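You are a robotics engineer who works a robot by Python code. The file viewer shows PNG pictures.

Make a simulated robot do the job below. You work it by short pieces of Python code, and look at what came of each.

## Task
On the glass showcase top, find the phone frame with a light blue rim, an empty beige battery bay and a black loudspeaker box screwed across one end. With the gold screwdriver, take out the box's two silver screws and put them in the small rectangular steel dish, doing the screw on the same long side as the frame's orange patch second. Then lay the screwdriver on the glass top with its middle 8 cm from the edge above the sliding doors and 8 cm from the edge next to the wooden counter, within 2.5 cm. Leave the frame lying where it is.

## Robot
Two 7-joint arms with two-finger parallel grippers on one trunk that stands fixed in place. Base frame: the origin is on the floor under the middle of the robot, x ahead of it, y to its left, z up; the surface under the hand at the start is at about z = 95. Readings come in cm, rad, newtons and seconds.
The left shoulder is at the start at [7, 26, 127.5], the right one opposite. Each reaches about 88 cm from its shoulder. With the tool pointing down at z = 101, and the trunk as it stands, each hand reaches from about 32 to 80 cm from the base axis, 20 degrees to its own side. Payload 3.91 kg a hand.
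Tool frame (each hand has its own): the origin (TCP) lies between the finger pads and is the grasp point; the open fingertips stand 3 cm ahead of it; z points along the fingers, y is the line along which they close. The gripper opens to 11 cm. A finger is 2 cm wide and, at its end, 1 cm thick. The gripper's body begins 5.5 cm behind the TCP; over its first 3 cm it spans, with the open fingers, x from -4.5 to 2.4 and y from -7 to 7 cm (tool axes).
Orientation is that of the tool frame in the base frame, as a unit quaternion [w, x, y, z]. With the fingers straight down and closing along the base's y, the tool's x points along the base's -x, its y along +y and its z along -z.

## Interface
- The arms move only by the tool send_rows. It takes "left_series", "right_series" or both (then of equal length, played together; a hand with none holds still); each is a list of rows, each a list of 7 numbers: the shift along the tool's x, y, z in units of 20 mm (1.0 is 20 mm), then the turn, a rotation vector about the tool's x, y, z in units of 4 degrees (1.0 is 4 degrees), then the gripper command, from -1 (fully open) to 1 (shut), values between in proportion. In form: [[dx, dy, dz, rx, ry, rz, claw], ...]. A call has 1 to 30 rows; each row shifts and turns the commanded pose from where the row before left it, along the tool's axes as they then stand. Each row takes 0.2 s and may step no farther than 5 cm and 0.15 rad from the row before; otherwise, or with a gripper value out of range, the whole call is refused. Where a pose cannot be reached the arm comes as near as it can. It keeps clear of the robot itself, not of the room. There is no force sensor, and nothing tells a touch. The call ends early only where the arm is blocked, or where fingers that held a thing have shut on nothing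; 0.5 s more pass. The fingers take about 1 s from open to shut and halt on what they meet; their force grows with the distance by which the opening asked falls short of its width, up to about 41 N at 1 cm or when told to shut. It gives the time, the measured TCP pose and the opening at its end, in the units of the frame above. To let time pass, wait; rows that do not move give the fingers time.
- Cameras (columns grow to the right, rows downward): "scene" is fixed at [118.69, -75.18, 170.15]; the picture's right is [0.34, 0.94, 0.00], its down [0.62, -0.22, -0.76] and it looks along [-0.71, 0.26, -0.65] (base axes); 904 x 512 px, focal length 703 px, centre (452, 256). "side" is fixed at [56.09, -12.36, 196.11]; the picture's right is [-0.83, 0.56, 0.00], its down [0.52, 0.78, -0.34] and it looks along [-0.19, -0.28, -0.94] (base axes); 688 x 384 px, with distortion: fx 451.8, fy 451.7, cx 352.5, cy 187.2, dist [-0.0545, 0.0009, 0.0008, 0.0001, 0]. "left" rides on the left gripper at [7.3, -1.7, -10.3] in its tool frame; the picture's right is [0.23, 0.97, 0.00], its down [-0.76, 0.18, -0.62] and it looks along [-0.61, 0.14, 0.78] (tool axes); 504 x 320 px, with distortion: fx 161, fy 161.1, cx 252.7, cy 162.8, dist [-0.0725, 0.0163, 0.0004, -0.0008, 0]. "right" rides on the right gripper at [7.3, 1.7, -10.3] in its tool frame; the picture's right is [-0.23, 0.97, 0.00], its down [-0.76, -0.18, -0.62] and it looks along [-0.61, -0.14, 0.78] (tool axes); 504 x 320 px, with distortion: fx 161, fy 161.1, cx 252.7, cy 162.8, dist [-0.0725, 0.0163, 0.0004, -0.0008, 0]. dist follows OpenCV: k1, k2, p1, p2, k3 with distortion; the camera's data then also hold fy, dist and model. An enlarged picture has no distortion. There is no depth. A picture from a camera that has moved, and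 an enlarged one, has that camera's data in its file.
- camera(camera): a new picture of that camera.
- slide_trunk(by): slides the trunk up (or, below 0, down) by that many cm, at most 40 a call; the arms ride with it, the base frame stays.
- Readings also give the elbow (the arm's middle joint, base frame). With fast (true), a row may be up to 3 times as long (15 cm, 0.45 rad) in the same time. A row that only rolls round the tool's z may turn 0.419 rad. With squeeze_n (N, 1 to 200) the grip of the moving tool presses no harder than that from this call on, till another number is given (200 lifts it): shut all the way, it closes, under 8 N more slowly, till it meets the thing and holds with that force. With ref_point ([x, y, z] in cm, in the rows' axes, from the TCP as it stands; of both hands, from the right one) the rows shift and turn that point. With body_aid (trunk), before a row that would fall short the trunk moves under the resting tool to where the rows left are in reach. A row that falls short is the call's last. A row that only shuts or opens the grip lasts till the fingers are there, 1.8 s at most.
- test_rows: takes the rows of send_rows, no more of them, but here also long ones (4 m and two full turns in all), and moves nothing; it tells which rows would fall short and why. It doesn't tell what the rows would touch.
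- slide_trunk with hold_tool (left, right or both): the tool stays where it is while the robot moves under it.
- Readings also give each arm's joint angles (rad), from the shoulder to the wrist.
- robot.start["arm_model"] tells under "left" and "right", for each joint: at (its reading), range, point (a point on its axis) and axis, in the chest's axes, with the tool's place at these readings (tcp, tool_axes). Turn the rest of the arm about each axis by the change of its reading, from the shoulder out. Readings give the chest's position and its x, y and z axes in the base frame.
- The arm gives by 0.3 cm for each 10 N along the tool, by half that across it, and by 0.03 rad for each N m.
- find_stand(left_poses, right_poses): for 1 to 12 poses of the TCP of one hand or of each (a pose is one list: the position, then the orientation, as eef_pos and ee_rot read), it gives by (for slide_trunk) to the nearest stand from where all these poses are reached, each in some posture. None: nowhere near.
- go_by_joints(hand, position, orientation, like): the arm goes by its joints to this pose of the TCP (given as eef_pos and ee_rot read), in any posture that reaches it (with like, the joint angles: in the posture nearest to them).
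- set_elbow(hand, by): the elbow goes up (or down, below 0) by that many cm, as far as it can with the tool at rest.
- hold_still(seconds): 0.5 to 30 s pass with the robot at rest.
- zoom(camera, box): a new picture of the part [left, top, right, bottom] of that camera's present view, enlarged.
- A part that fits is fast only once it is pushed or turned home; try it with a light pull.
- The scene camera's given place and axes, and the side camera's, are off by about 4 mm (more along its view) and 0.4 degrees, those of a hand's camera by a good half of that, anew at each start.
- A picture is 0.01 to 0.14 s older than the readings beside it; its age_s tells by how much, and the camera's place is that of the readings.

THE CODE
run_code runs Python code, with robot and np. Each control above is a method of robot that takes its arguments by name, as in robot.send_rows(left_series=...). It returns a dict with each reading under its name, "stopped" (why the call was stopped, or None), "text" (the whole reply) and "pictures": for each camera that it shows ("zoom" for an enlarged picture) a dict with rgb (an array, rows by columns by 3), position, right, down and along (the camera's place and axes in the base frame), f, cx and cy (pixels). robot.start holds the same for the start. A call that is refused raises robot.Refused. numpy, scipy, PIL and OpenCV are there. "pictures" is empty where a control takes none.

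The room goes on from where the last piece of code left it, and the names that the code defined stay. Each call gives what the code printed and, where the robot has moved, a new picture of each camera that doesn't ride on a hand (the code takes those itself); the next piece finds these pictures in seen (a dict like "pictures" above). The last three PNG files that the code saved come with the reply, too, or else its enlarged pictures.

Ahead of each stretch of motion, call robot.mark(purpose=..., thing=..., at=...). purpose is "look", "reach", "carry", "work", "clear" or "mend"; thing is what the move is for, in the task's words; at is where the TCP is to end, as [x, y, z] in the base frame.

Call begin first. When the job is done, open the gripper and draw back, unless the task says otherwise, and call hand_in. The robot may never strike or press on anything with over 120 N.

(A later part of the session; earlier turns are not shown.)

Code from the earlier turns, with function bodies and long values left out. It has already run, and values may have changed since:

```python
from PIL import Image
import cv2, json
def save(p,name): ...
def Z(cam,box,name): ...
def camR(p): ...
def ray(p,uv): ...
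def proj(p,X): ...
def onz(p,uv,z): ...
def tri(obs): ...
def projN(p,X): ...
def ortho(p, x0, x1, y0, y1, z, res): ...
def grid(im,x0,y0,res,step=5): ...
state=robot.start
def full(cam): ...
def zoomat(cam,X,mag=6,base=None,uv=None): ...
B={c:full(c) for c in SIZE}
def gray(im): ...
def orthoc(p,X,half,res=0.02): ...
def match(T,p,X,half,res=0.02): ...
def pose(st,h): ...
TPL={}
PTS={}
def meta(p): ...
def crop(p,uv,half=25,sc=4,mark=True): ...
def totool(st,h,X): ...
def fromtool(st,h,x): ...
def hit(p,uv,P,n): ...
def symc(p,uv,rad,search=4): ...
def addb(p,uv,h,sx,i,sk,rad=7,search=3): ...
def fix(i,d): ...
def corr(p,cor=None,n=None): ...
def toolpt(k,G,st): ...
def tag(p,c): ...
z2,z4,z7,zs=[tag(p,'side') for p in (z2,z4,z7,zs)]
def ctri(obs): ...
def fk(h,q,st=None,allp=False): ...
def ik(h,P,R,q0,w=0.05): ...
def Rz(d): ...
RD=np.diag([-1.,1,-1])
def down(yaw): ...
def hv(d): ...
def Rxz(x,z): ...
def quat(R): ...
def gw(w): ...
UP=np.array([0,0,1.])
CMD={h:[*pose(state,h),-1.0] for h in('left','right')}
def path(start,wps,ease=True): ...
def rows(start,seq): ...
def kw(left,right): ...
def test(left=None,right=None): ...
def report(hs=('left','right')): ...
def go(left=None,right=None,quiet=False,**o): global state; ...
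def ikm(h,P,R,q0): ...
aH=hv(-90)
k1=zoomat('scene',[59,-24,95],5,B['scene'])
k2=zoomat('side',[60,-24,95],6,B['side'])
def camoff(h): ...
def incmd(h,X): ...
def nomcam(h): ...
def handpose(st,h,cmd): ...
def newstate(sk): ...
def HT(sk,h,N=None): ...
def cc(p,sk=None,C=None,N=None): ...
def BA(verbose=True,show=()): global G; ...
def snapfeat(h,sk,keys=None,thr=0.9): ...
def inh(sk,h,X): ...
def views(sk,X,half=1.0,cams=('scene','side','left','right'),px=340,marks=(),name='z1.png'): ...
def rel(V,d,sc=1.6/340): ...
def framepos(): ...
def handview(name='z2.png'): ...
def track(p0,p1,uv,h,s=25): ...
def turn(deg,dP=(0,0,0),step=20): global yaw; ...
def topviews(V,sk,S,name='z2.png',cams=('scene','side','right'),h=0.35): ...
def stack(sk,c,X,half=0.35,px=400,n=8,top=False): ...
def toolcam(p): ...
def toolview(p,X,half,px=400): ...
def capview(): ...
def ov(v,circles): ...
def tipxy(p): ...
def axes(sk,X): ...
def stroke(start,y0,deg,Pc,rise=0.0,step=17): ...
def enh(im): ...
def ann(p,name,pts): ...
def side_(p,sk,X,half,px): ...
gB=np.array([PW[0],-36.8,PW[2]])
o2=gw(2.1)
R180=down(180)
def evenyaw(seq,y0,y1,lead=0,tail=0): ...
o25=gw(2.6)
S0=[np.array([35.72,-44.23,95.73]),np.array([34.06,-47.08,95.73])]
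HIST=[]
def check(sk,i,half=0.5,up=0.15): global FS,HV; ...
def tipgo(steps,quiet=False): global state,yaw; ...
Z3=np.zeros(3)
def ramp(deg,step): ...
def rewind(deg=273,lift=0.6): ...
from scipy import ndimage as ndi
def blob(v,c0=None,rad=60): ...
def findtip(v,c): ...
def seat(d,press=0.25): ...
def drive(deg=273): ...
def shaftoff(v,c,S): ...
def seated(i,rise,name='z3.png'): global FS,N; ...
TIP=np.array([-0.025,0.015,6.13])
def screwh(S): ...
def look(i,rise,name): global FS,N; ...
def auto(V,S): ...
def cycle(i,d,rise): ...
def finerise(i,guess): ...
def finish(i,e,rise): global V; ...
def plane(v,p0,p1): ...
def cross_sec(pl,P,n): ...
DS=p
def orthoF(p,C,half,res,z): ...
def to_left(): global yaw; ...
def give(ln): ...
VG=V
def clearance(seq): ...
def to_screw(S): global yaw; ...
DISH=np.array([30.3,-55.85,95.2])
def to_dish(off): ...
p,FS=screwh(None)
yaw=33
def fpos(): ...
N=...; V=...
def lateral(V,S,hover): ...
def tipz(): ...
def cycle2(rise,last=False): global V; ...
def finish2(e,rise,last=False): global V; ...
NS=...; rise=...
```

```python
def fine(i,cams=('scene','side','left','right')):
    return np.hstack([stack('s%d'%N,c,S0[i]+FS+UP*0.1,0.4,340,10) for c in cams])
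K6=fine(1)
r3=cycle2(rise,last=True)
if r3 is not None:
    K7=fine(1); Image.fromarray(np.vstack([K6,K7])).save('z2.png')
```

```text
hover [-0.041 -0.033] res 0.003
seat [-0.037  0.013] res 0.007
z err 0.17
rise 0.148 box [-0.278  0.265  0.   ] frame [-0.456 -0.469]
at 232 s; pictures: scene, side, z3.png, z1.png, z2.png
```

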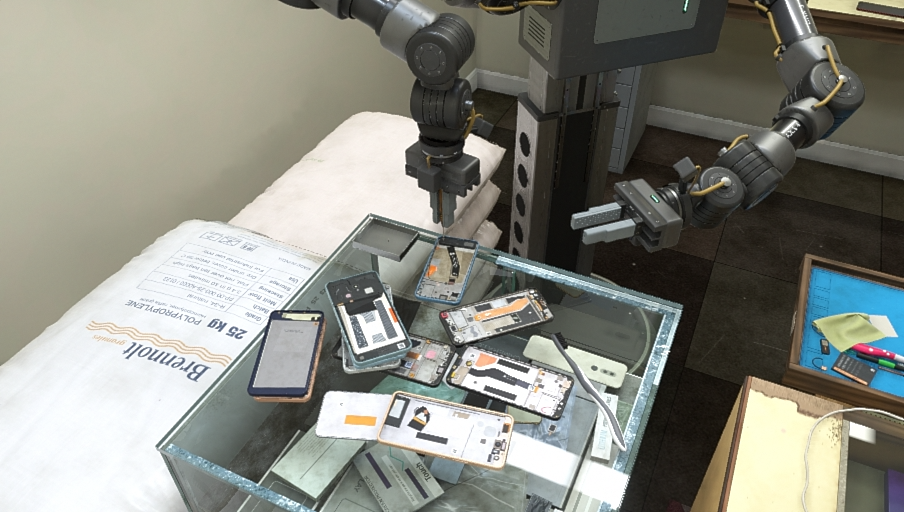

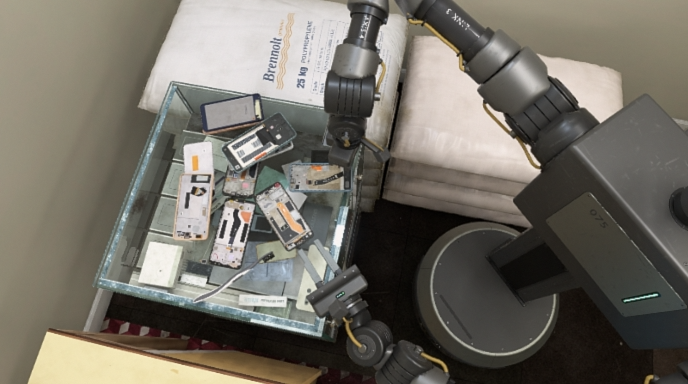

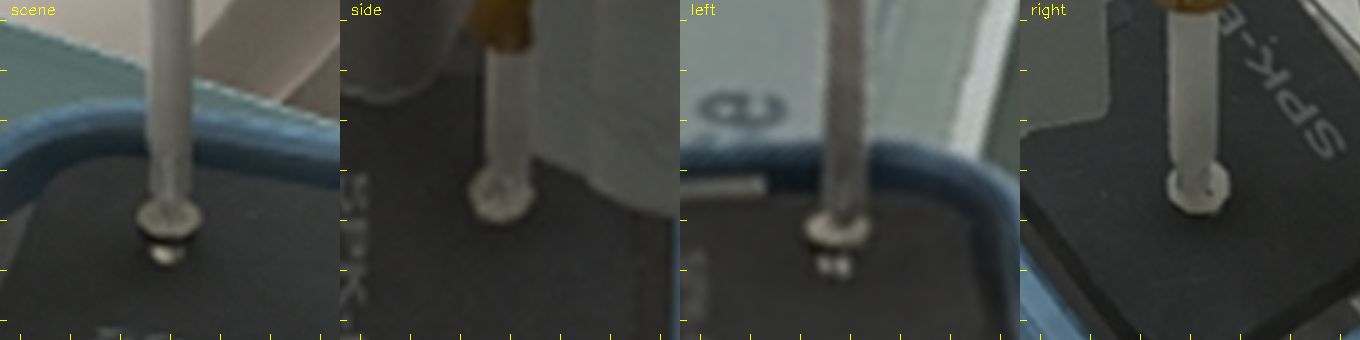

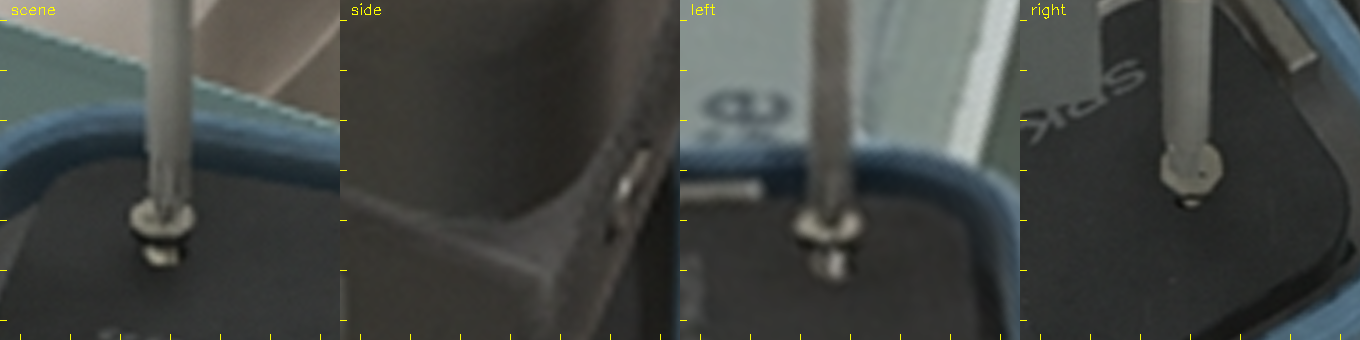

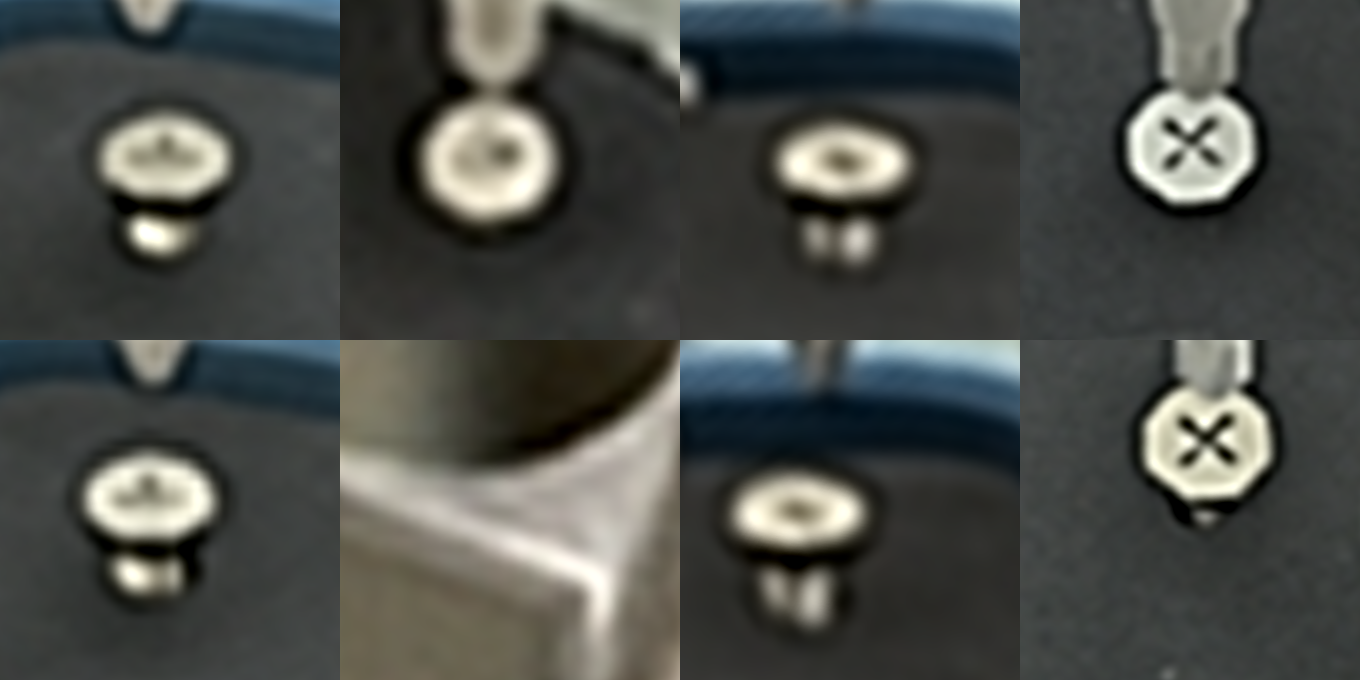

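```python
to_left(); N+=1; sk='s%d'%N; newstate(sk)
V=views(sk,gB+UP*1.2,2.5,cams=('scene','left','right'),px=440)
p,FS=screwh(None); print(FS)
W=views(sk,S0[1]+FS+UP*0.1,1.5,marks=[S0[1]+FS+UP*0.15],cams=('scene','side'),px=500,name='z2.png')
```

```text
left_series 25 max step 1.2028421343277373 0.0
right_series 25 max step 1.797412209901431 0.12217304763960377
every row is in reach
t 237.0 stopped None chest z 127.48
left [ 52.55 -35.06 107.74] err [-0.062 -0.126 -0.203] rot err [-0.     0.229  0.229] w 2.0 q [1.155, -0.309, -1.552, 0.878, -0.017, 0.382, -1.997] elbow [39.1, 11.68, 113.33]
right [ 52.69 -37.   112.89] err [ 0.146 -0.2   -0.169] rot err [ 0.     0.115 -0.573] w 0.92 q [-0.855, 2.47, 0.738, 1.758, -1.141, 0.469, -0.607] elbow [31.84, -47.77, 146.04]
[-0.276  0.263  0.   ]
at 237 s; pictures: scene, side, z1.png, z2.png
```

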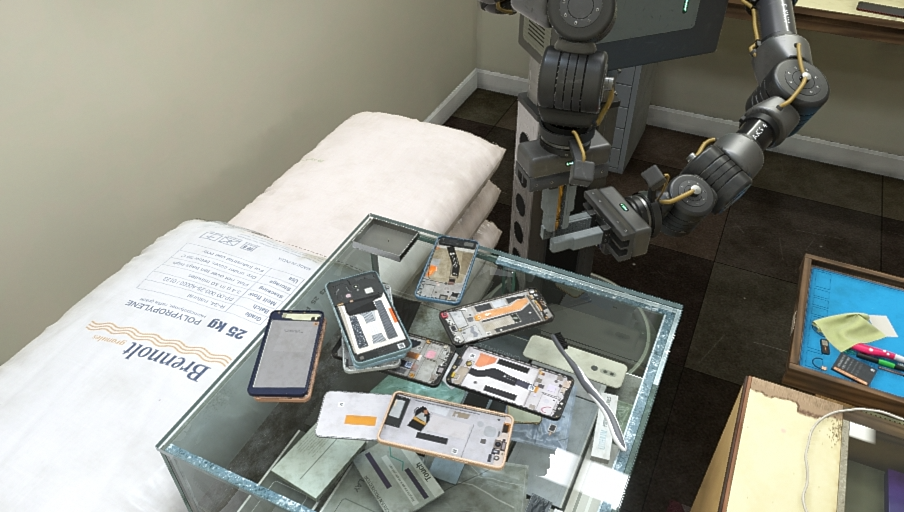

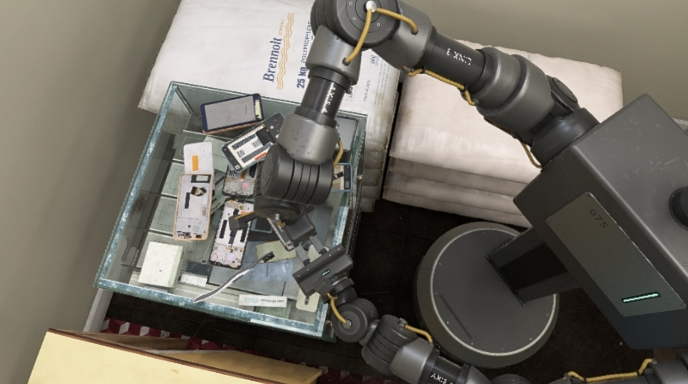

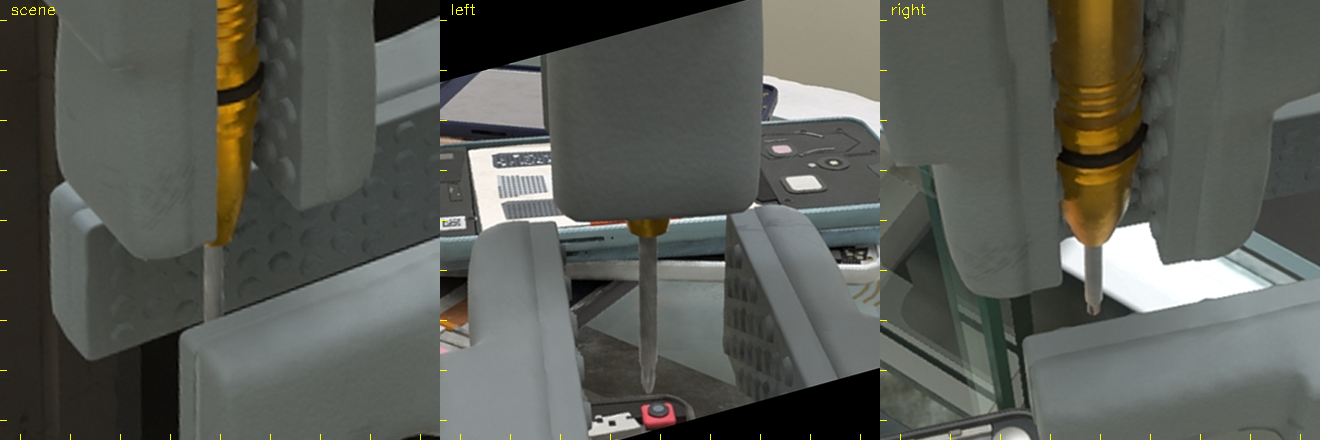

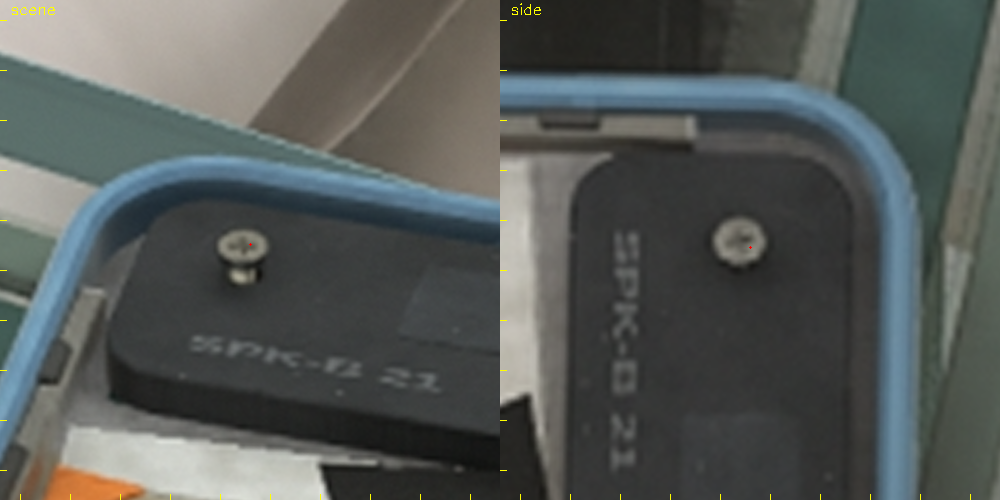

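```python
Xn=tri([(V['scene'],(215,238)),(V['left'],(208,230))]); ln=inh(sk,'left',Xn[0]); print(Xn,ln)
SS=tri([(W['scene'],(242,246)),(W['side'],(240,241))])[0]; print(SS); SS[2]=95.73
give(ln); N+=1; sk='s%d'%N; newstate(sk)
V=views(sk,gB+UP*2.6,2.8,cams=('scene','left','right'),px=440,name='z2.png'); mv=track(VG['scene'],V['scene'],(222,190),(30,30)); print(mv)
if np.abs(mv[0]).max()<14 and state['left_grip_width']>0.04 and state['right_grip_width']>1.9:
    eL=hv(-33.5); eW=hv(56.5)
    P=CMD['right'][0]; H=np.array([SS[0]-0.05,SS[1]-0.02,99.5])+eL*0.2; o8=gw(0.85)
    sr=path(CMD['right'],[(P+[-0.5,0,0.9],RD,o2,2),(P+[-3.5,0,1.3],RD,o2,3),(H+[6.5,3.2,11.5],RD,o2,5),(H+[0.4,0.1,2.5],RD,o2,6),(H,RD,o2,4)])
    sr=evenyaw(sr,180,146.5,lead=5,tail=2); sr=[(p,R,g if k<9 else o8) for k,(p,R,g) in enumerate(sr)]; print(clearance(sr).min(1)); test(right=sr)
    robot.mark(purpose='reach',thing='second silver screw',at=(H-UP*0.7).tolist())
    go(right=sr); yaw=146.5; N+=1; sk='s%d'%N; newstate(sk)
    V=views(sk,SS+UP*0.2,1.3,px=450,cams=('scene','left','right'))
```

```text
(array([ 52.623, -36.916, 109.118]), [0.019, 0.019]) [ 1.277 -0.038  1.919]
[ 33.817 -46.876  95.901]
t 238.1 stopped None chest z 127.48
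left [ 52.59 -35.1  107.77] err [-0.049 -0.166 -0.173] rot err [0.115 0.115 0.229] w 0.1 q [1.157, -0.311, -1.552, 0.874, -0.019, 0.384, -1.997] elbow [39.57, 11.37, 113.47]
t 239.1 stopped None chest z 127.48
right [ 52.65 -37.03 112.9 ] err [ 0.106 -0.23  -0.159] rot err [ 0.     0.229 -0.458] w 2.11 q [-0.853, 2.468, 0.738, 1.758, -1.141, 0.471, -0.609] elbow [31.8, -48.04, 146.45]
left holds 0.1
(array([-5.917, -8.105]), 0.99)
[4.8 1. ]
right_series 20 max step 2.8184763881776584 0.053153209038009575
every row is in reach
t 243.4 stopped None chest z 127.45
right [ 34.04 -47.06  99.44] err [ 0.106 -0.054 -0.06 ] rot err [ 0.11  -0.033 -0.579] w 0.85 q [-0.709, 1.92, 0.372, 2.258, -1.121, -0.019, -0.11] elbow [18.1, -61.12, 136.29]
at 243 s; pictures: scene, side, z2.png, z1.png
```

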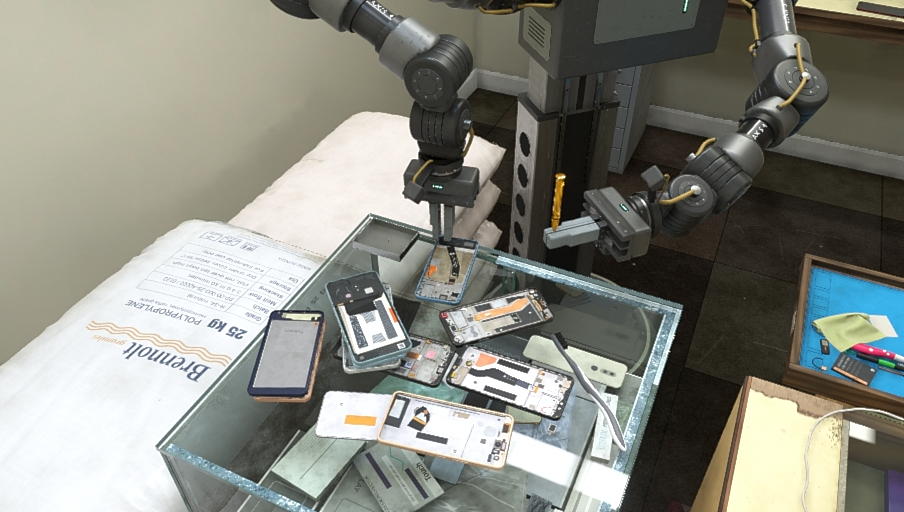

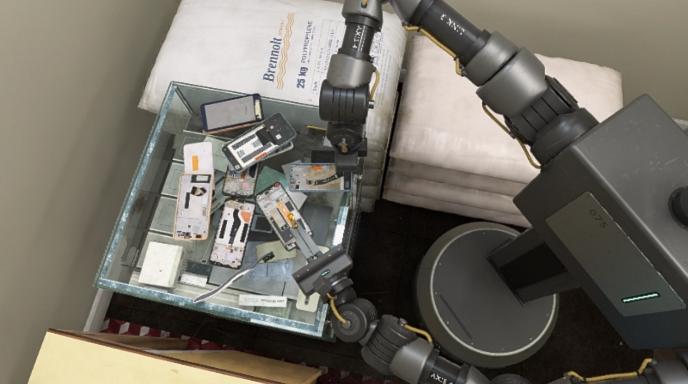

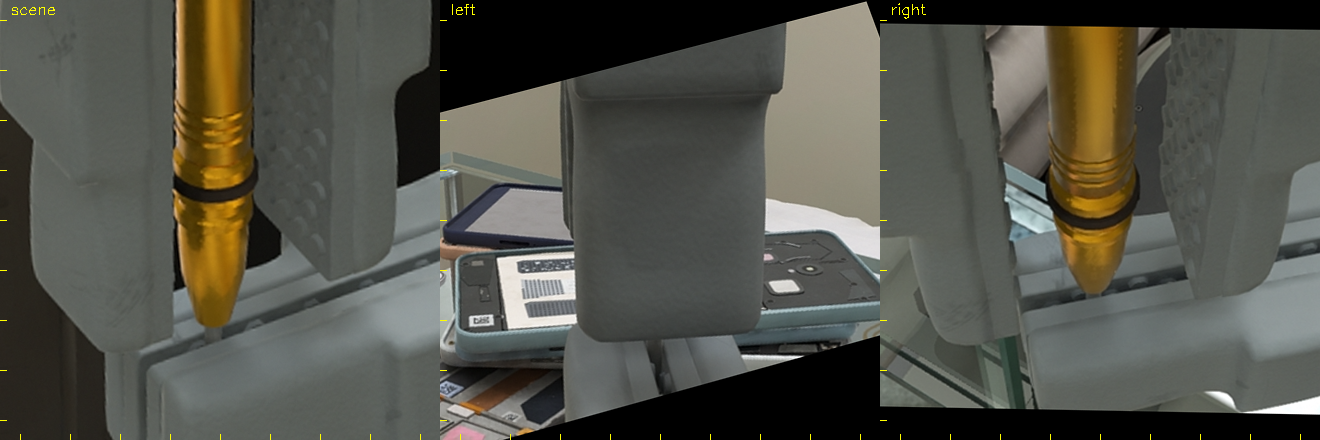

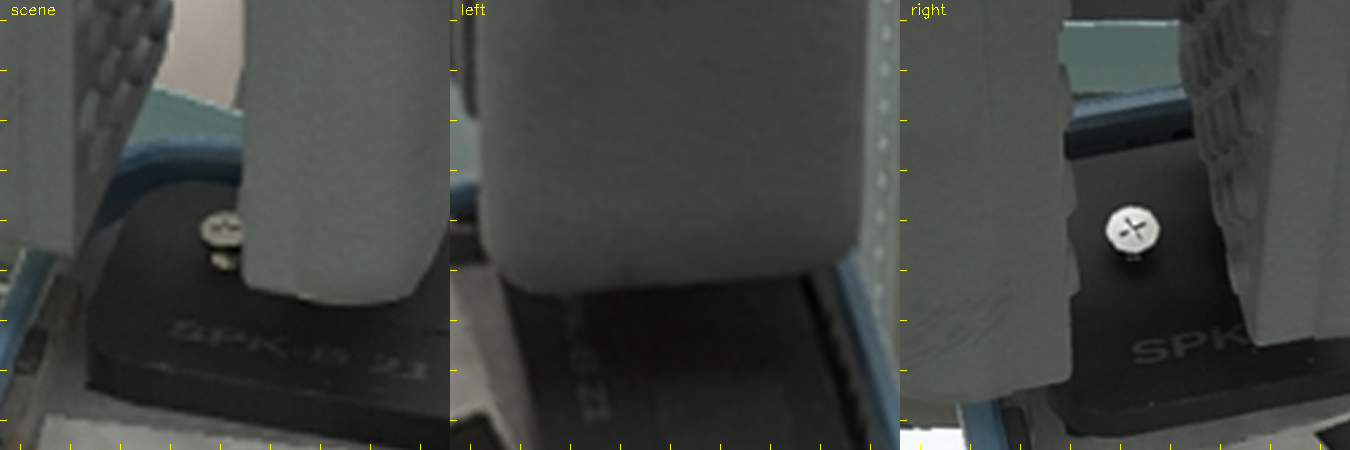

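```python
def gap(V,h,a,b):
    Hh,A_,B_=[tri([(V['scene'],k[0]),(V['right'],k[1])]) for k in (h,a,b)]; m=(A_[0]+B_[0])/2-Hh[0]; print('eW',m@eW,'eL',m@eL,'z',m[2]); return m
pts=[np.array(k,float) for k in (((226,229),(232.5,229.5)),((76,255),(171,380)),((244,287),(353,345)))]
m=gap(V,*pts); Rk=down(146.5); V0=V
P=CMD['right'][0]-UP*(m[2]+0.10)-eW*(m@eW)*0.7; print(P)
go(right=path(CMD['right'],[(P,Rk,o8,4)])); N+=1; sk='s%d'%N; newstate(sk); print(fpos())
V=views(sk,SS+UP*0.2,1.3,px=450,cams=('scene','left','right'))
```

```text
eW -0.0770747972676483 eL 1.1619710992042371 z 0.6011886696861382
[ 33.963 -46.961  98.799]
t 244.6 stopped None chest z 127.46
right [ 34.   -46.94  98.77] err [ 0.037  0.021 -0.029] rot err [ 0.11  -0.033 -0.579] w 0.85 q [-0.738, 1.927, 0.372, 2.251, -1.1, -0.033, -0.112] elbow [18.7, -60.87, 136.15]
[-0.456 -0.467]
at 245 s; pictures: scene, side, z1.png
```

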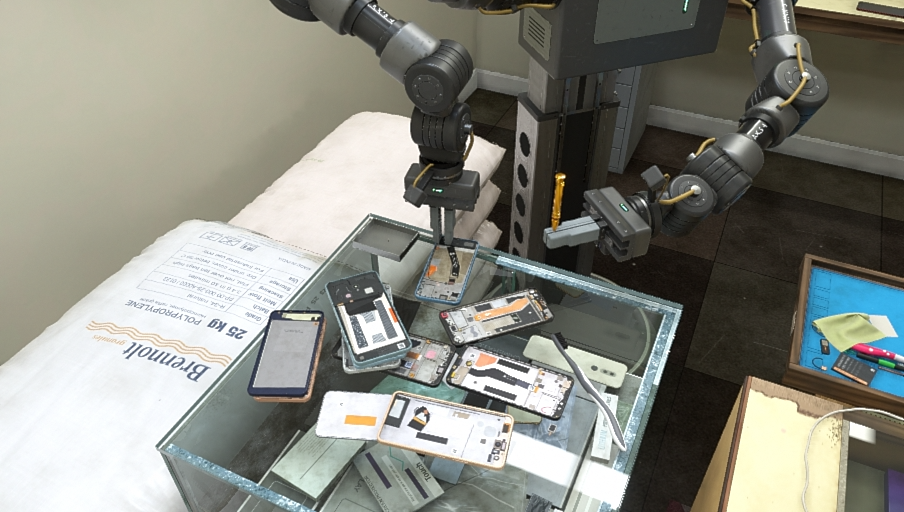

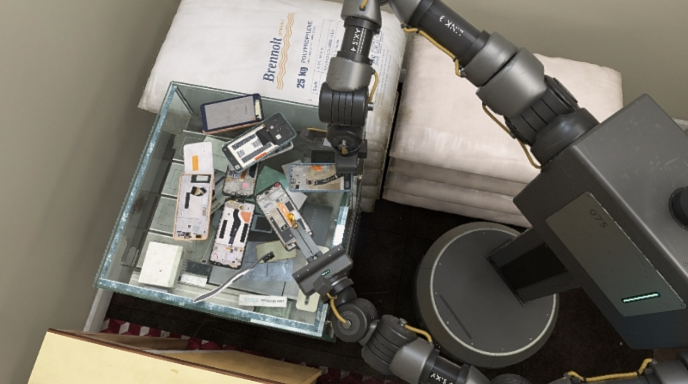

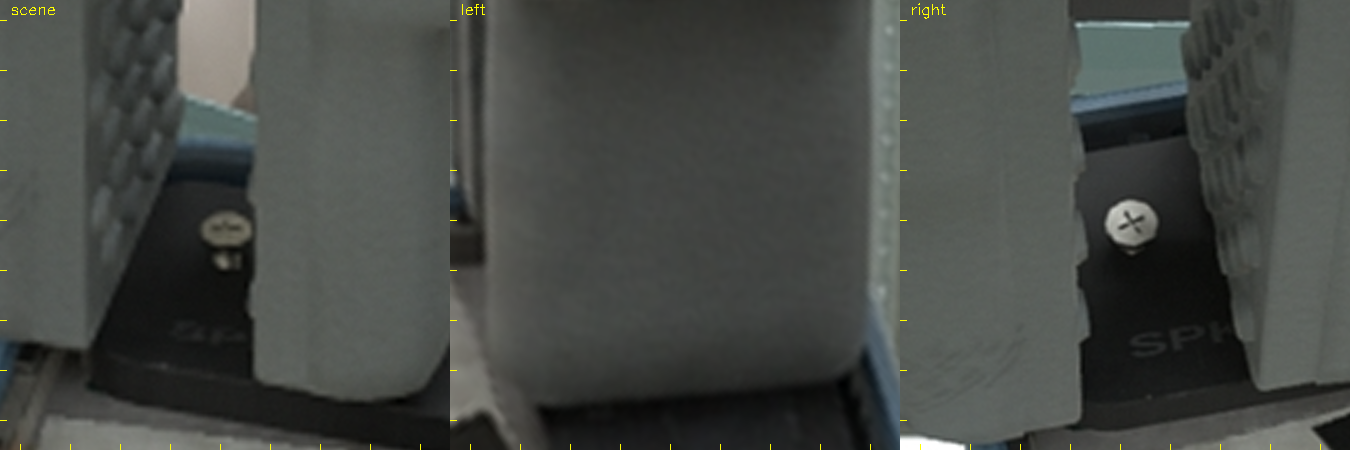

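```python
m=gap(V,((226,229),(231.5,223)),((88,349),(180,423)),((256,381),(358,390)))
if m[2]<-0.05:
    P=CMD['right'][0]
    go(right=[(P,Rk,1.0)],squeeze_n=15); N+=1; sk='s%d'%N; newstate(sk); print(fpos())
    V=views(sk,SS+UP*0.2,1.3,px=450,cams=('scene','left','right'),name='z2.png')
    if state['right_grip_width']>0.08:
        robot.mark(purpose='carry',thing='second silver screw to the steel dish',at=(DISH+UP*3.4).tolist())
        go(right=[(P+UP*z,Rk,1.0) for z in (0.08,0.2,0.35,0.55,0.8,1.0)]); N+=1; sk='s%d'%N; newstate(sk); framepos()
        V=views(sk,SS+UP*0.3,1.6,px=450,cams=('scene','left','right'))
```

```text
eW -0.011783254663944908 eL 1.1511690796668 z -0.09718751265117476
t 245.3 stopped None chest z 127.45
right [ 34.03 -46.96  98.77] err [ 0.067  0.001 -0.029] rot err [ 0.11  -0.033 -0.579] w 0.16 q [-0.738, 1.927, 0.372, 2.25, -1.1, -0.033, -0.113] elbow [18.7, -60.87, 136.15]
[-0.41  -0.427]
t 246.8 stopped None chest z 127.45
right [ 34.05 -46.96  99.66] err [ 0.087  0.001 -0.139] rot err [ 0.11  -0.033 -0.579] w 0.18 q [-0.7, 1.927, 0.372, 2.26, -1.124, -0.009, -0.106] elbow [18.22, -61.19, 136.47]
frame [('sub', [-0.198, 0.073], 0.97), ('dot1', [-0.391, -0.436], 0.99)]
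at 247 s; pictures: scene, side, z2.png, z1.png
```

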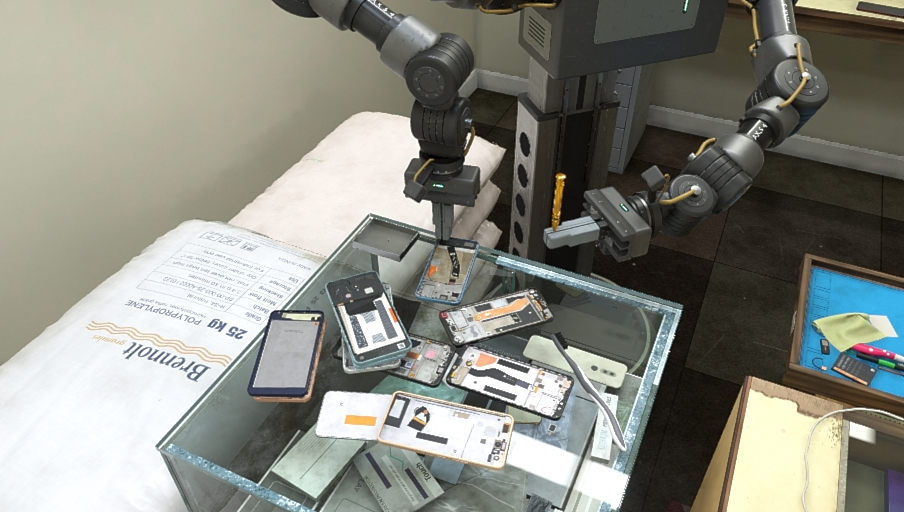

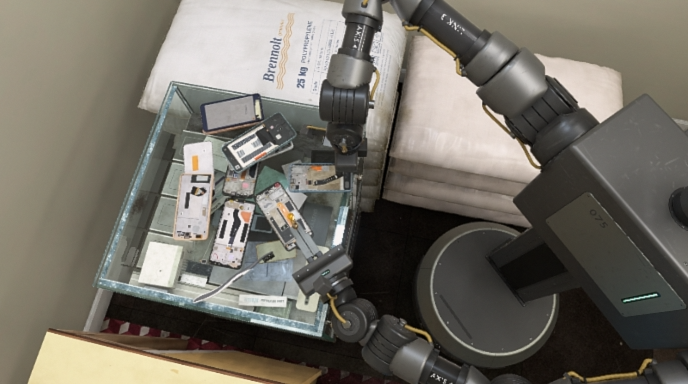

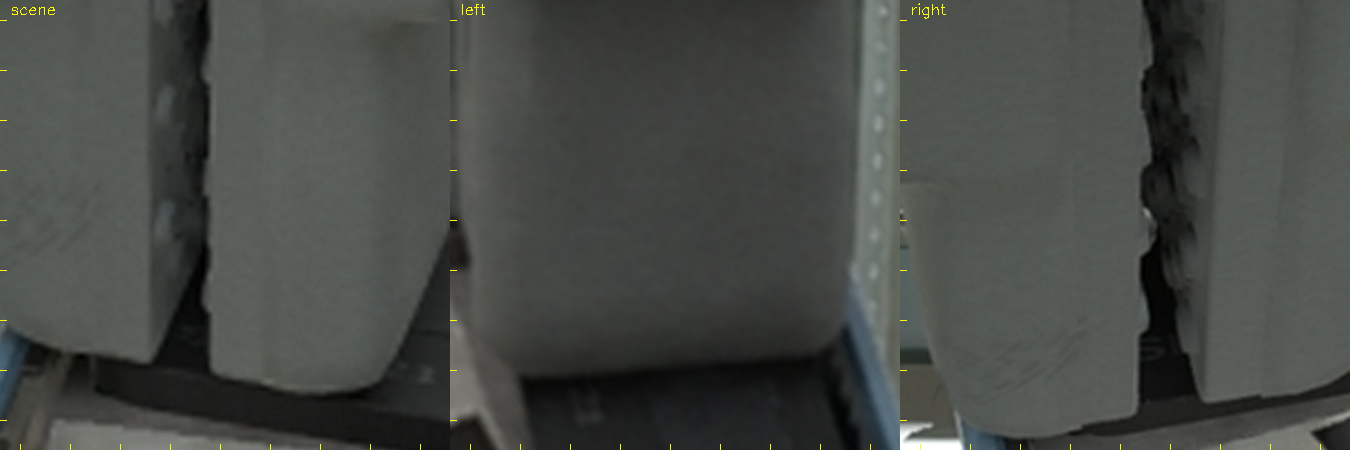

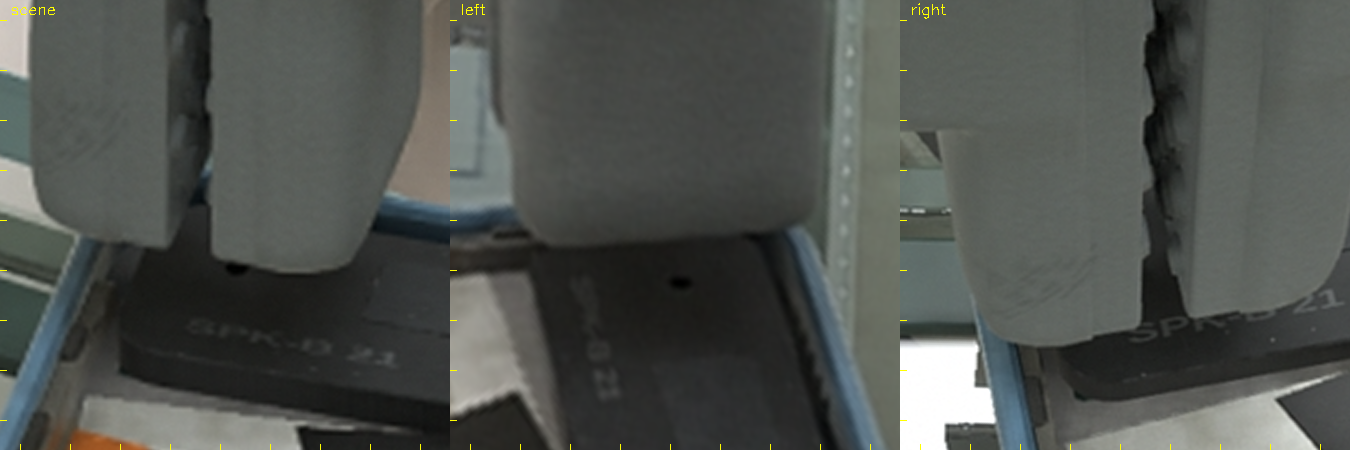

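```python
W=views(sk,DISH,4,cams=('scene','left'),px=600,name='z2.png')
s1=np.array([30.5,-55.45,0]); best=[]
for a_ in np.arange(-2.5,2.6,0.1):
    for b_ in np.arange(-2,0.6,0.1):
        off=hv(45)*a_+hv(-45)*b_; c=DISH*[1,1,0]+off
        cs=[off+eL*i*1.0+eW*j*1.55 for i in(-1,1) for j in(-1,1)]
        wall=min(min(4.3-abs(k@hv(45)),3.35-abs(k@hv(-45))) for k in cs)
        dd=np.linalg.norm(np.maximum([abs((s1-c)@eL)-1.0,abs((s1-c)@eW)-1.55],0))-0.16
        best.append((min(wall,dd),a_,b_))
m,a_,b_=max(best); print(m,a_,b_); off=hv(45)*a_+hv(-45)*b_-[0.06,0,0]
to_dish(off); P=CMD['right'][0]
if state['right_grip_width']>0.08 and abs(state['right_eef_pos'][2]-P[2])<0.25:
    robot.mark(purpose='clear',thing='second silver screw',at=(P+UP*3).tolist())
    go(right=[(P,Rk,gw(1.1))]*2)
N+=1; sk='s%d'%N; newstate(sk)
V=views(sk,DISH+off*0.6+UP*0.4,3,px=450,cams=('scene','left','right'))
```

```text
0.6817487734205168 -1.8999999999999995 0.5000000000000022
right_series 14 max step 1.9392445370712967 0.0
every row is in reach
t 250.0 stopped None chest z 127.46
right [ 29.15 -57.52  98.65] err [-0.1    0.027 -0.03 ] rot err [ 0.11  -0.033 -0.579] w 0.18 q [0.086, 1.827, -0.496, 2.082, -1.096, 0.033, -0.532] elbow [8.92, -62.86, 136.06]
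t 250.8 stopped None chest z 127.46
right [ 29.17 -57.56  98.63] err [-0.08  -0.013 -0.05 ] rot err [ 0.143  0.077 -0.579] w 1.09 q [0.084, 1.826, -0.496, 2.08, -1.096, 0.035, -0.534] elbow [8.92, -62.86, 136.06]
at 251 s; pictures: scene, side, z2.png, z1.png
```

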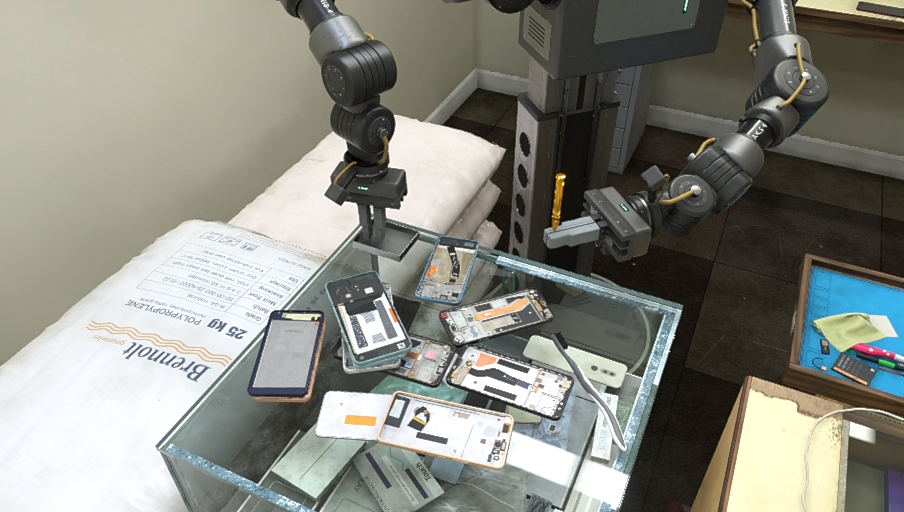

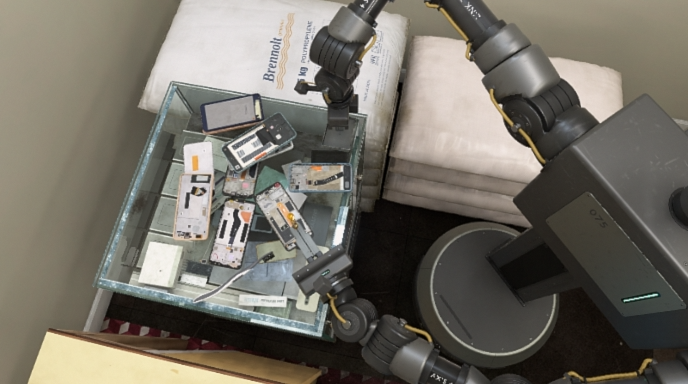

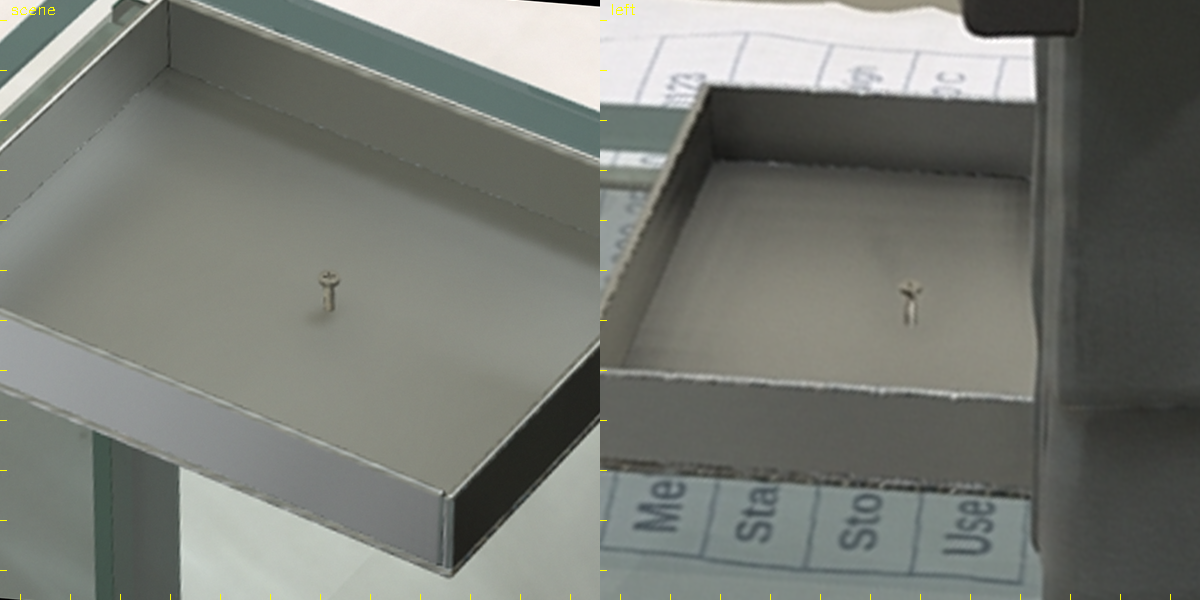

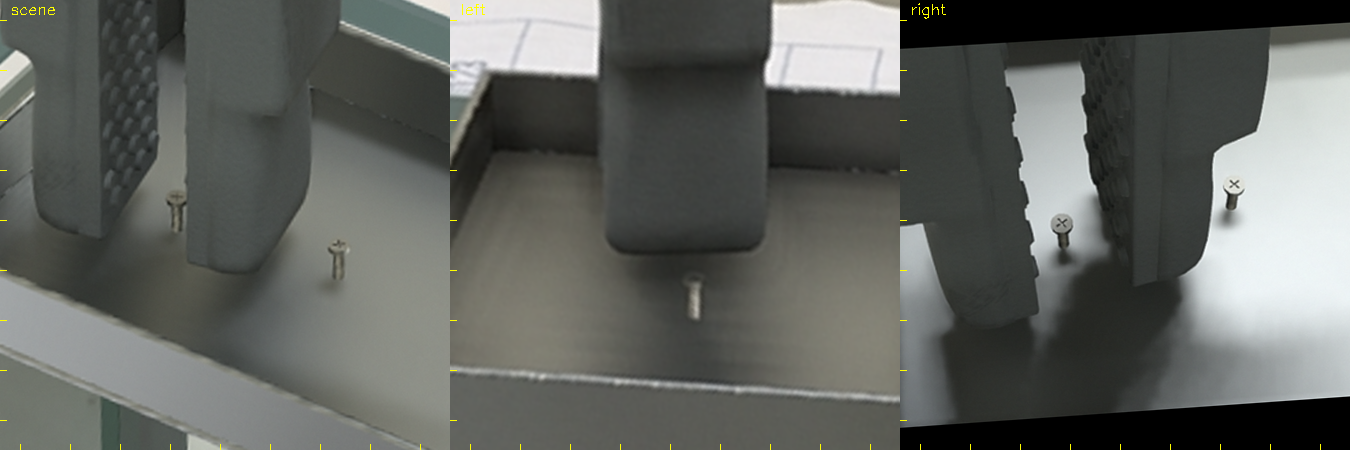

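```python
zg=95.1
Cn=onz(cc(k1),(670,213),zg); Cs=onz(cc(k2),(429,320),zg); Cd=onz(cc(DS),(318,8),zg); print(Cn,Cs,Cd)
Cf=onz(cc(zs),(144,294),zg); print(Cf, onz(cc(k1),(583,510),zg))
C0=(Cn+Cs)/2; ed=(Cd-C0)/np.linalg.norm(Cd-C0); ec=(Cf-C0)/np.linalg.norm(Cf-C0); print(ed,ec,ed@ec)
TGT=C0+8*ed+8*ec; print('target',TGT)
PLn=CMD['left'][0]; RlH=Rxz([1,0,0],aH); ax0=PLn+RlH@[0,0,1.92]   # axis point at the left pads
xs=lambda s: 1.28+9.1-s          # left tool x of a point s cm from the cap's end
G2=ax0+RlH@[xs(4.7),0,0]+[0,-0.08,-0.1]; print(G2)
P=CMD['right'][0]; o=gw(3.0)
sr=path(CMD['right'],[(P+UP*2.2,RD,gw(1.1),3),(np.array([44,-47.5,112.5]),RD,o,8),(G2+[-0.5,-0.4,7.5],RD,o,7),(G2+UP*5.0,RD,o,4)]); sr=evenyaw(sr,146.5,180,lead=3,tail=2)
sl=[tuple(CMD['left'])]*2+path(CMD['left'],[(PLn,RlH,1.0,14)])
test(left=sl,right=sr)
print(robot.find_stand(right_poses=[[*(TGT+[1,0,3.2]),*quat(R180)]])['text'])
```

```text
[ 60.222 -17.788  95.1  ] [ 59.888 -17.681  95.1  ] [ 21.679 -56.437  95.1  ]
[ 97.276 -54.927  95.1  ] [ 69.351 -26.659  95.1  ]
[-0.704 -0.71   0.   ] [ 0.707 -0.707  0.   ] 0.0038470478012849075
target [ 60.081 -29.07   95.1  ]
[ 58.319 -36.934 107.843]
left_series 22 max step 0.0 0.16715471116039018
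right_series 22 max step 3.3656925998630465 0.03897901996120723
every row is in reach
by: 0.0
at 251 s; pictures: scene, side
```

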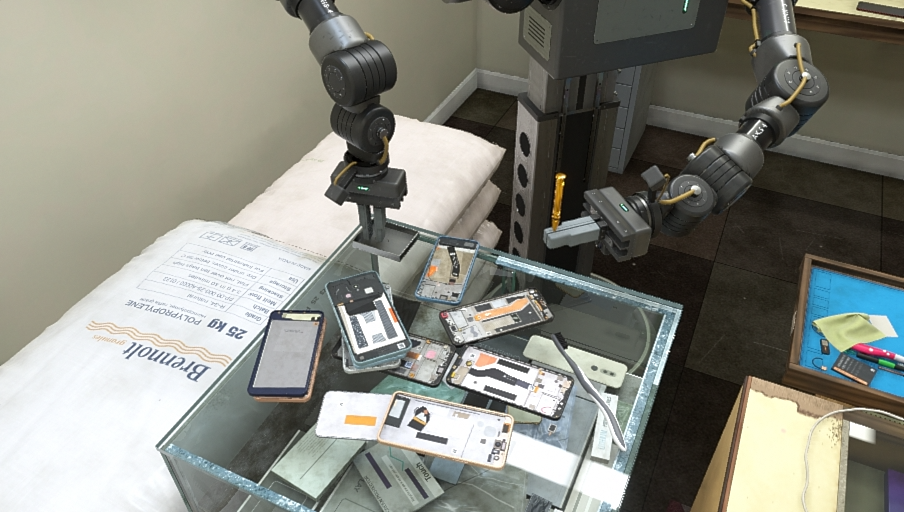

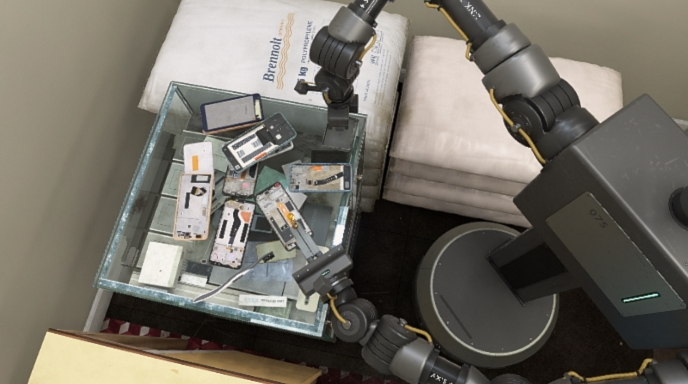

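```python
robot.mark(purpose='reach',thing='gold screwdriver',at=(G2+UP*2.75).tolist())
go(left=sl,right=sr,squeeze_n=200); yaw=180; N+=1; sk='s%d'%N; newstate(sk)
a=zoomat('left',G2,2.2,B['left']); save(a,'z1.png')
b=zoomat('scene',G2,5,B['scene']); save(b,'z2.png')
c_=zoomat('right',G2,2.5,B['right']); save(c_,'z3.png')
```

```text
t 255.7 stopped None chest z 127.43
left [ 52.58 -35.09 107.71] err [-0.059 -0.156 -0.233] rot err [ 0.081 -0.     0.162] w 0.1 q [1.014, -0.361, -1.096, 0.817, -0.466, 0.316, -0.892] elbow [36.99, 10.22, 110.37]
right [ 58.46 -37.09 112.83] err [ 0.141 -0.156 -0.013] rot err [ 0.     0.115 -0.688] w 2.97 q [-0.979, 2.562, 0.803, 1.459, -1.215, 0.527, -0.775] elbow [35.69, -44.76, 144.02]
at 256 s; pictures: scene, side, z1.png, z2.png, z3.png
```

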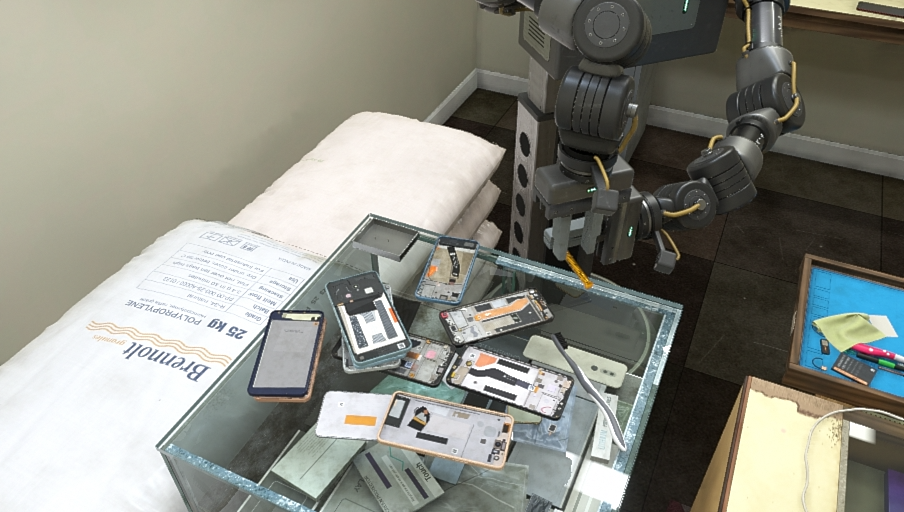

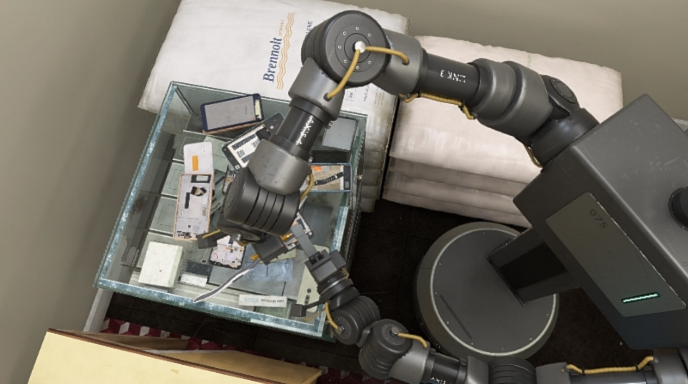

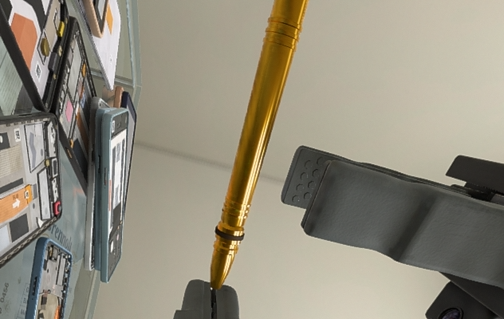

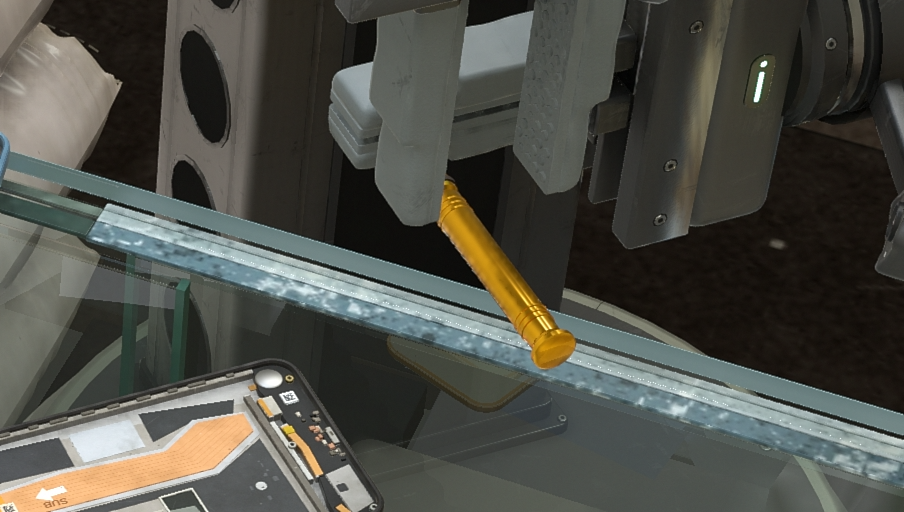

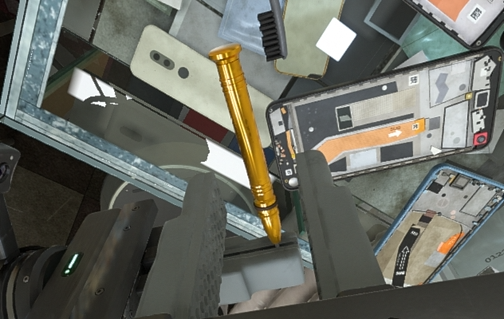

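```python
qa,qb,qc=cc(a,sk),cc(b),cc(c_,sk)
capX=tri([(qb,(553,348)),(qc,(225,52))]); ringX=tri([(qa,(229.5,232)),(qc,(266.5,205))]); noseX=tri([(qa,(215,287)),(qc,(276,244))]); grv=tri([(qa,(283.5,29)),(qb,(536,322))])
for X in (capX,grv,ringX,noseX): print(X,inh(sk,'right',X[0]))
u=grv[0]-ringX[0]; u/=np.linalg.norm(u); print(u)
g=ringX[0]+u*2.0; gl=inh(sk,'right',g); P=CMD['right'][0]+R180@(gl-[0,0,2.6]); print(gl,P)
PD=np.array([TGT[0]+0.9,TGT[1],98.2])
s1_=path(CMD['right'],[(P,R180,gw(2.2),4)]); test(right=s1_+path((P,R180,1.0),[(PD+[0,-0.5,2.5],R180,1.0,8),(PD,R180,1.0,4)]),left=[tuple(CMD['left'])]*1+path(CMD['left'],[(PLn+[-2,22,3],RlH,o25,10)]))
```

```text
(array([ 62.835, -36.812, 107.8  ]), [0.03, 0.03]) [ 4.448 -0.216  5.033]
(array([ 61.891, -36.833, 107.849]), [0.051, 0.051]) [ 3.504 -0.191  4.986]
(array([ 56.213, -36.92 , 107.874]), [0.082, 0.082]) [-2.174 -0.084  4.964]
(array([ 53.834, -36.912, 107.886]), [0.084, 0.084]) [-4.553 -0.083  4.953]
[ 1.     0.015 -0.004]
[-0.174 -0.122  4.971] [ 58.144 -36.812 110.471]
left_series 16 max step 3.2994375278219783 3.337957105180727e-16
right_series 16 max step 2.1661547771854526 0.0
right hand would fall short: row 8, 9, 10, 11, 12, 14 (row 8: joint 1, 2 at its end (1 is at the shoulder); short by 1.1 cm and 0.0 rad; another posture of the arm reaches the last pose; with body_aid the robot looks for a place from which the rows are in reach)
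at 256 s; pictures: scene, side
```

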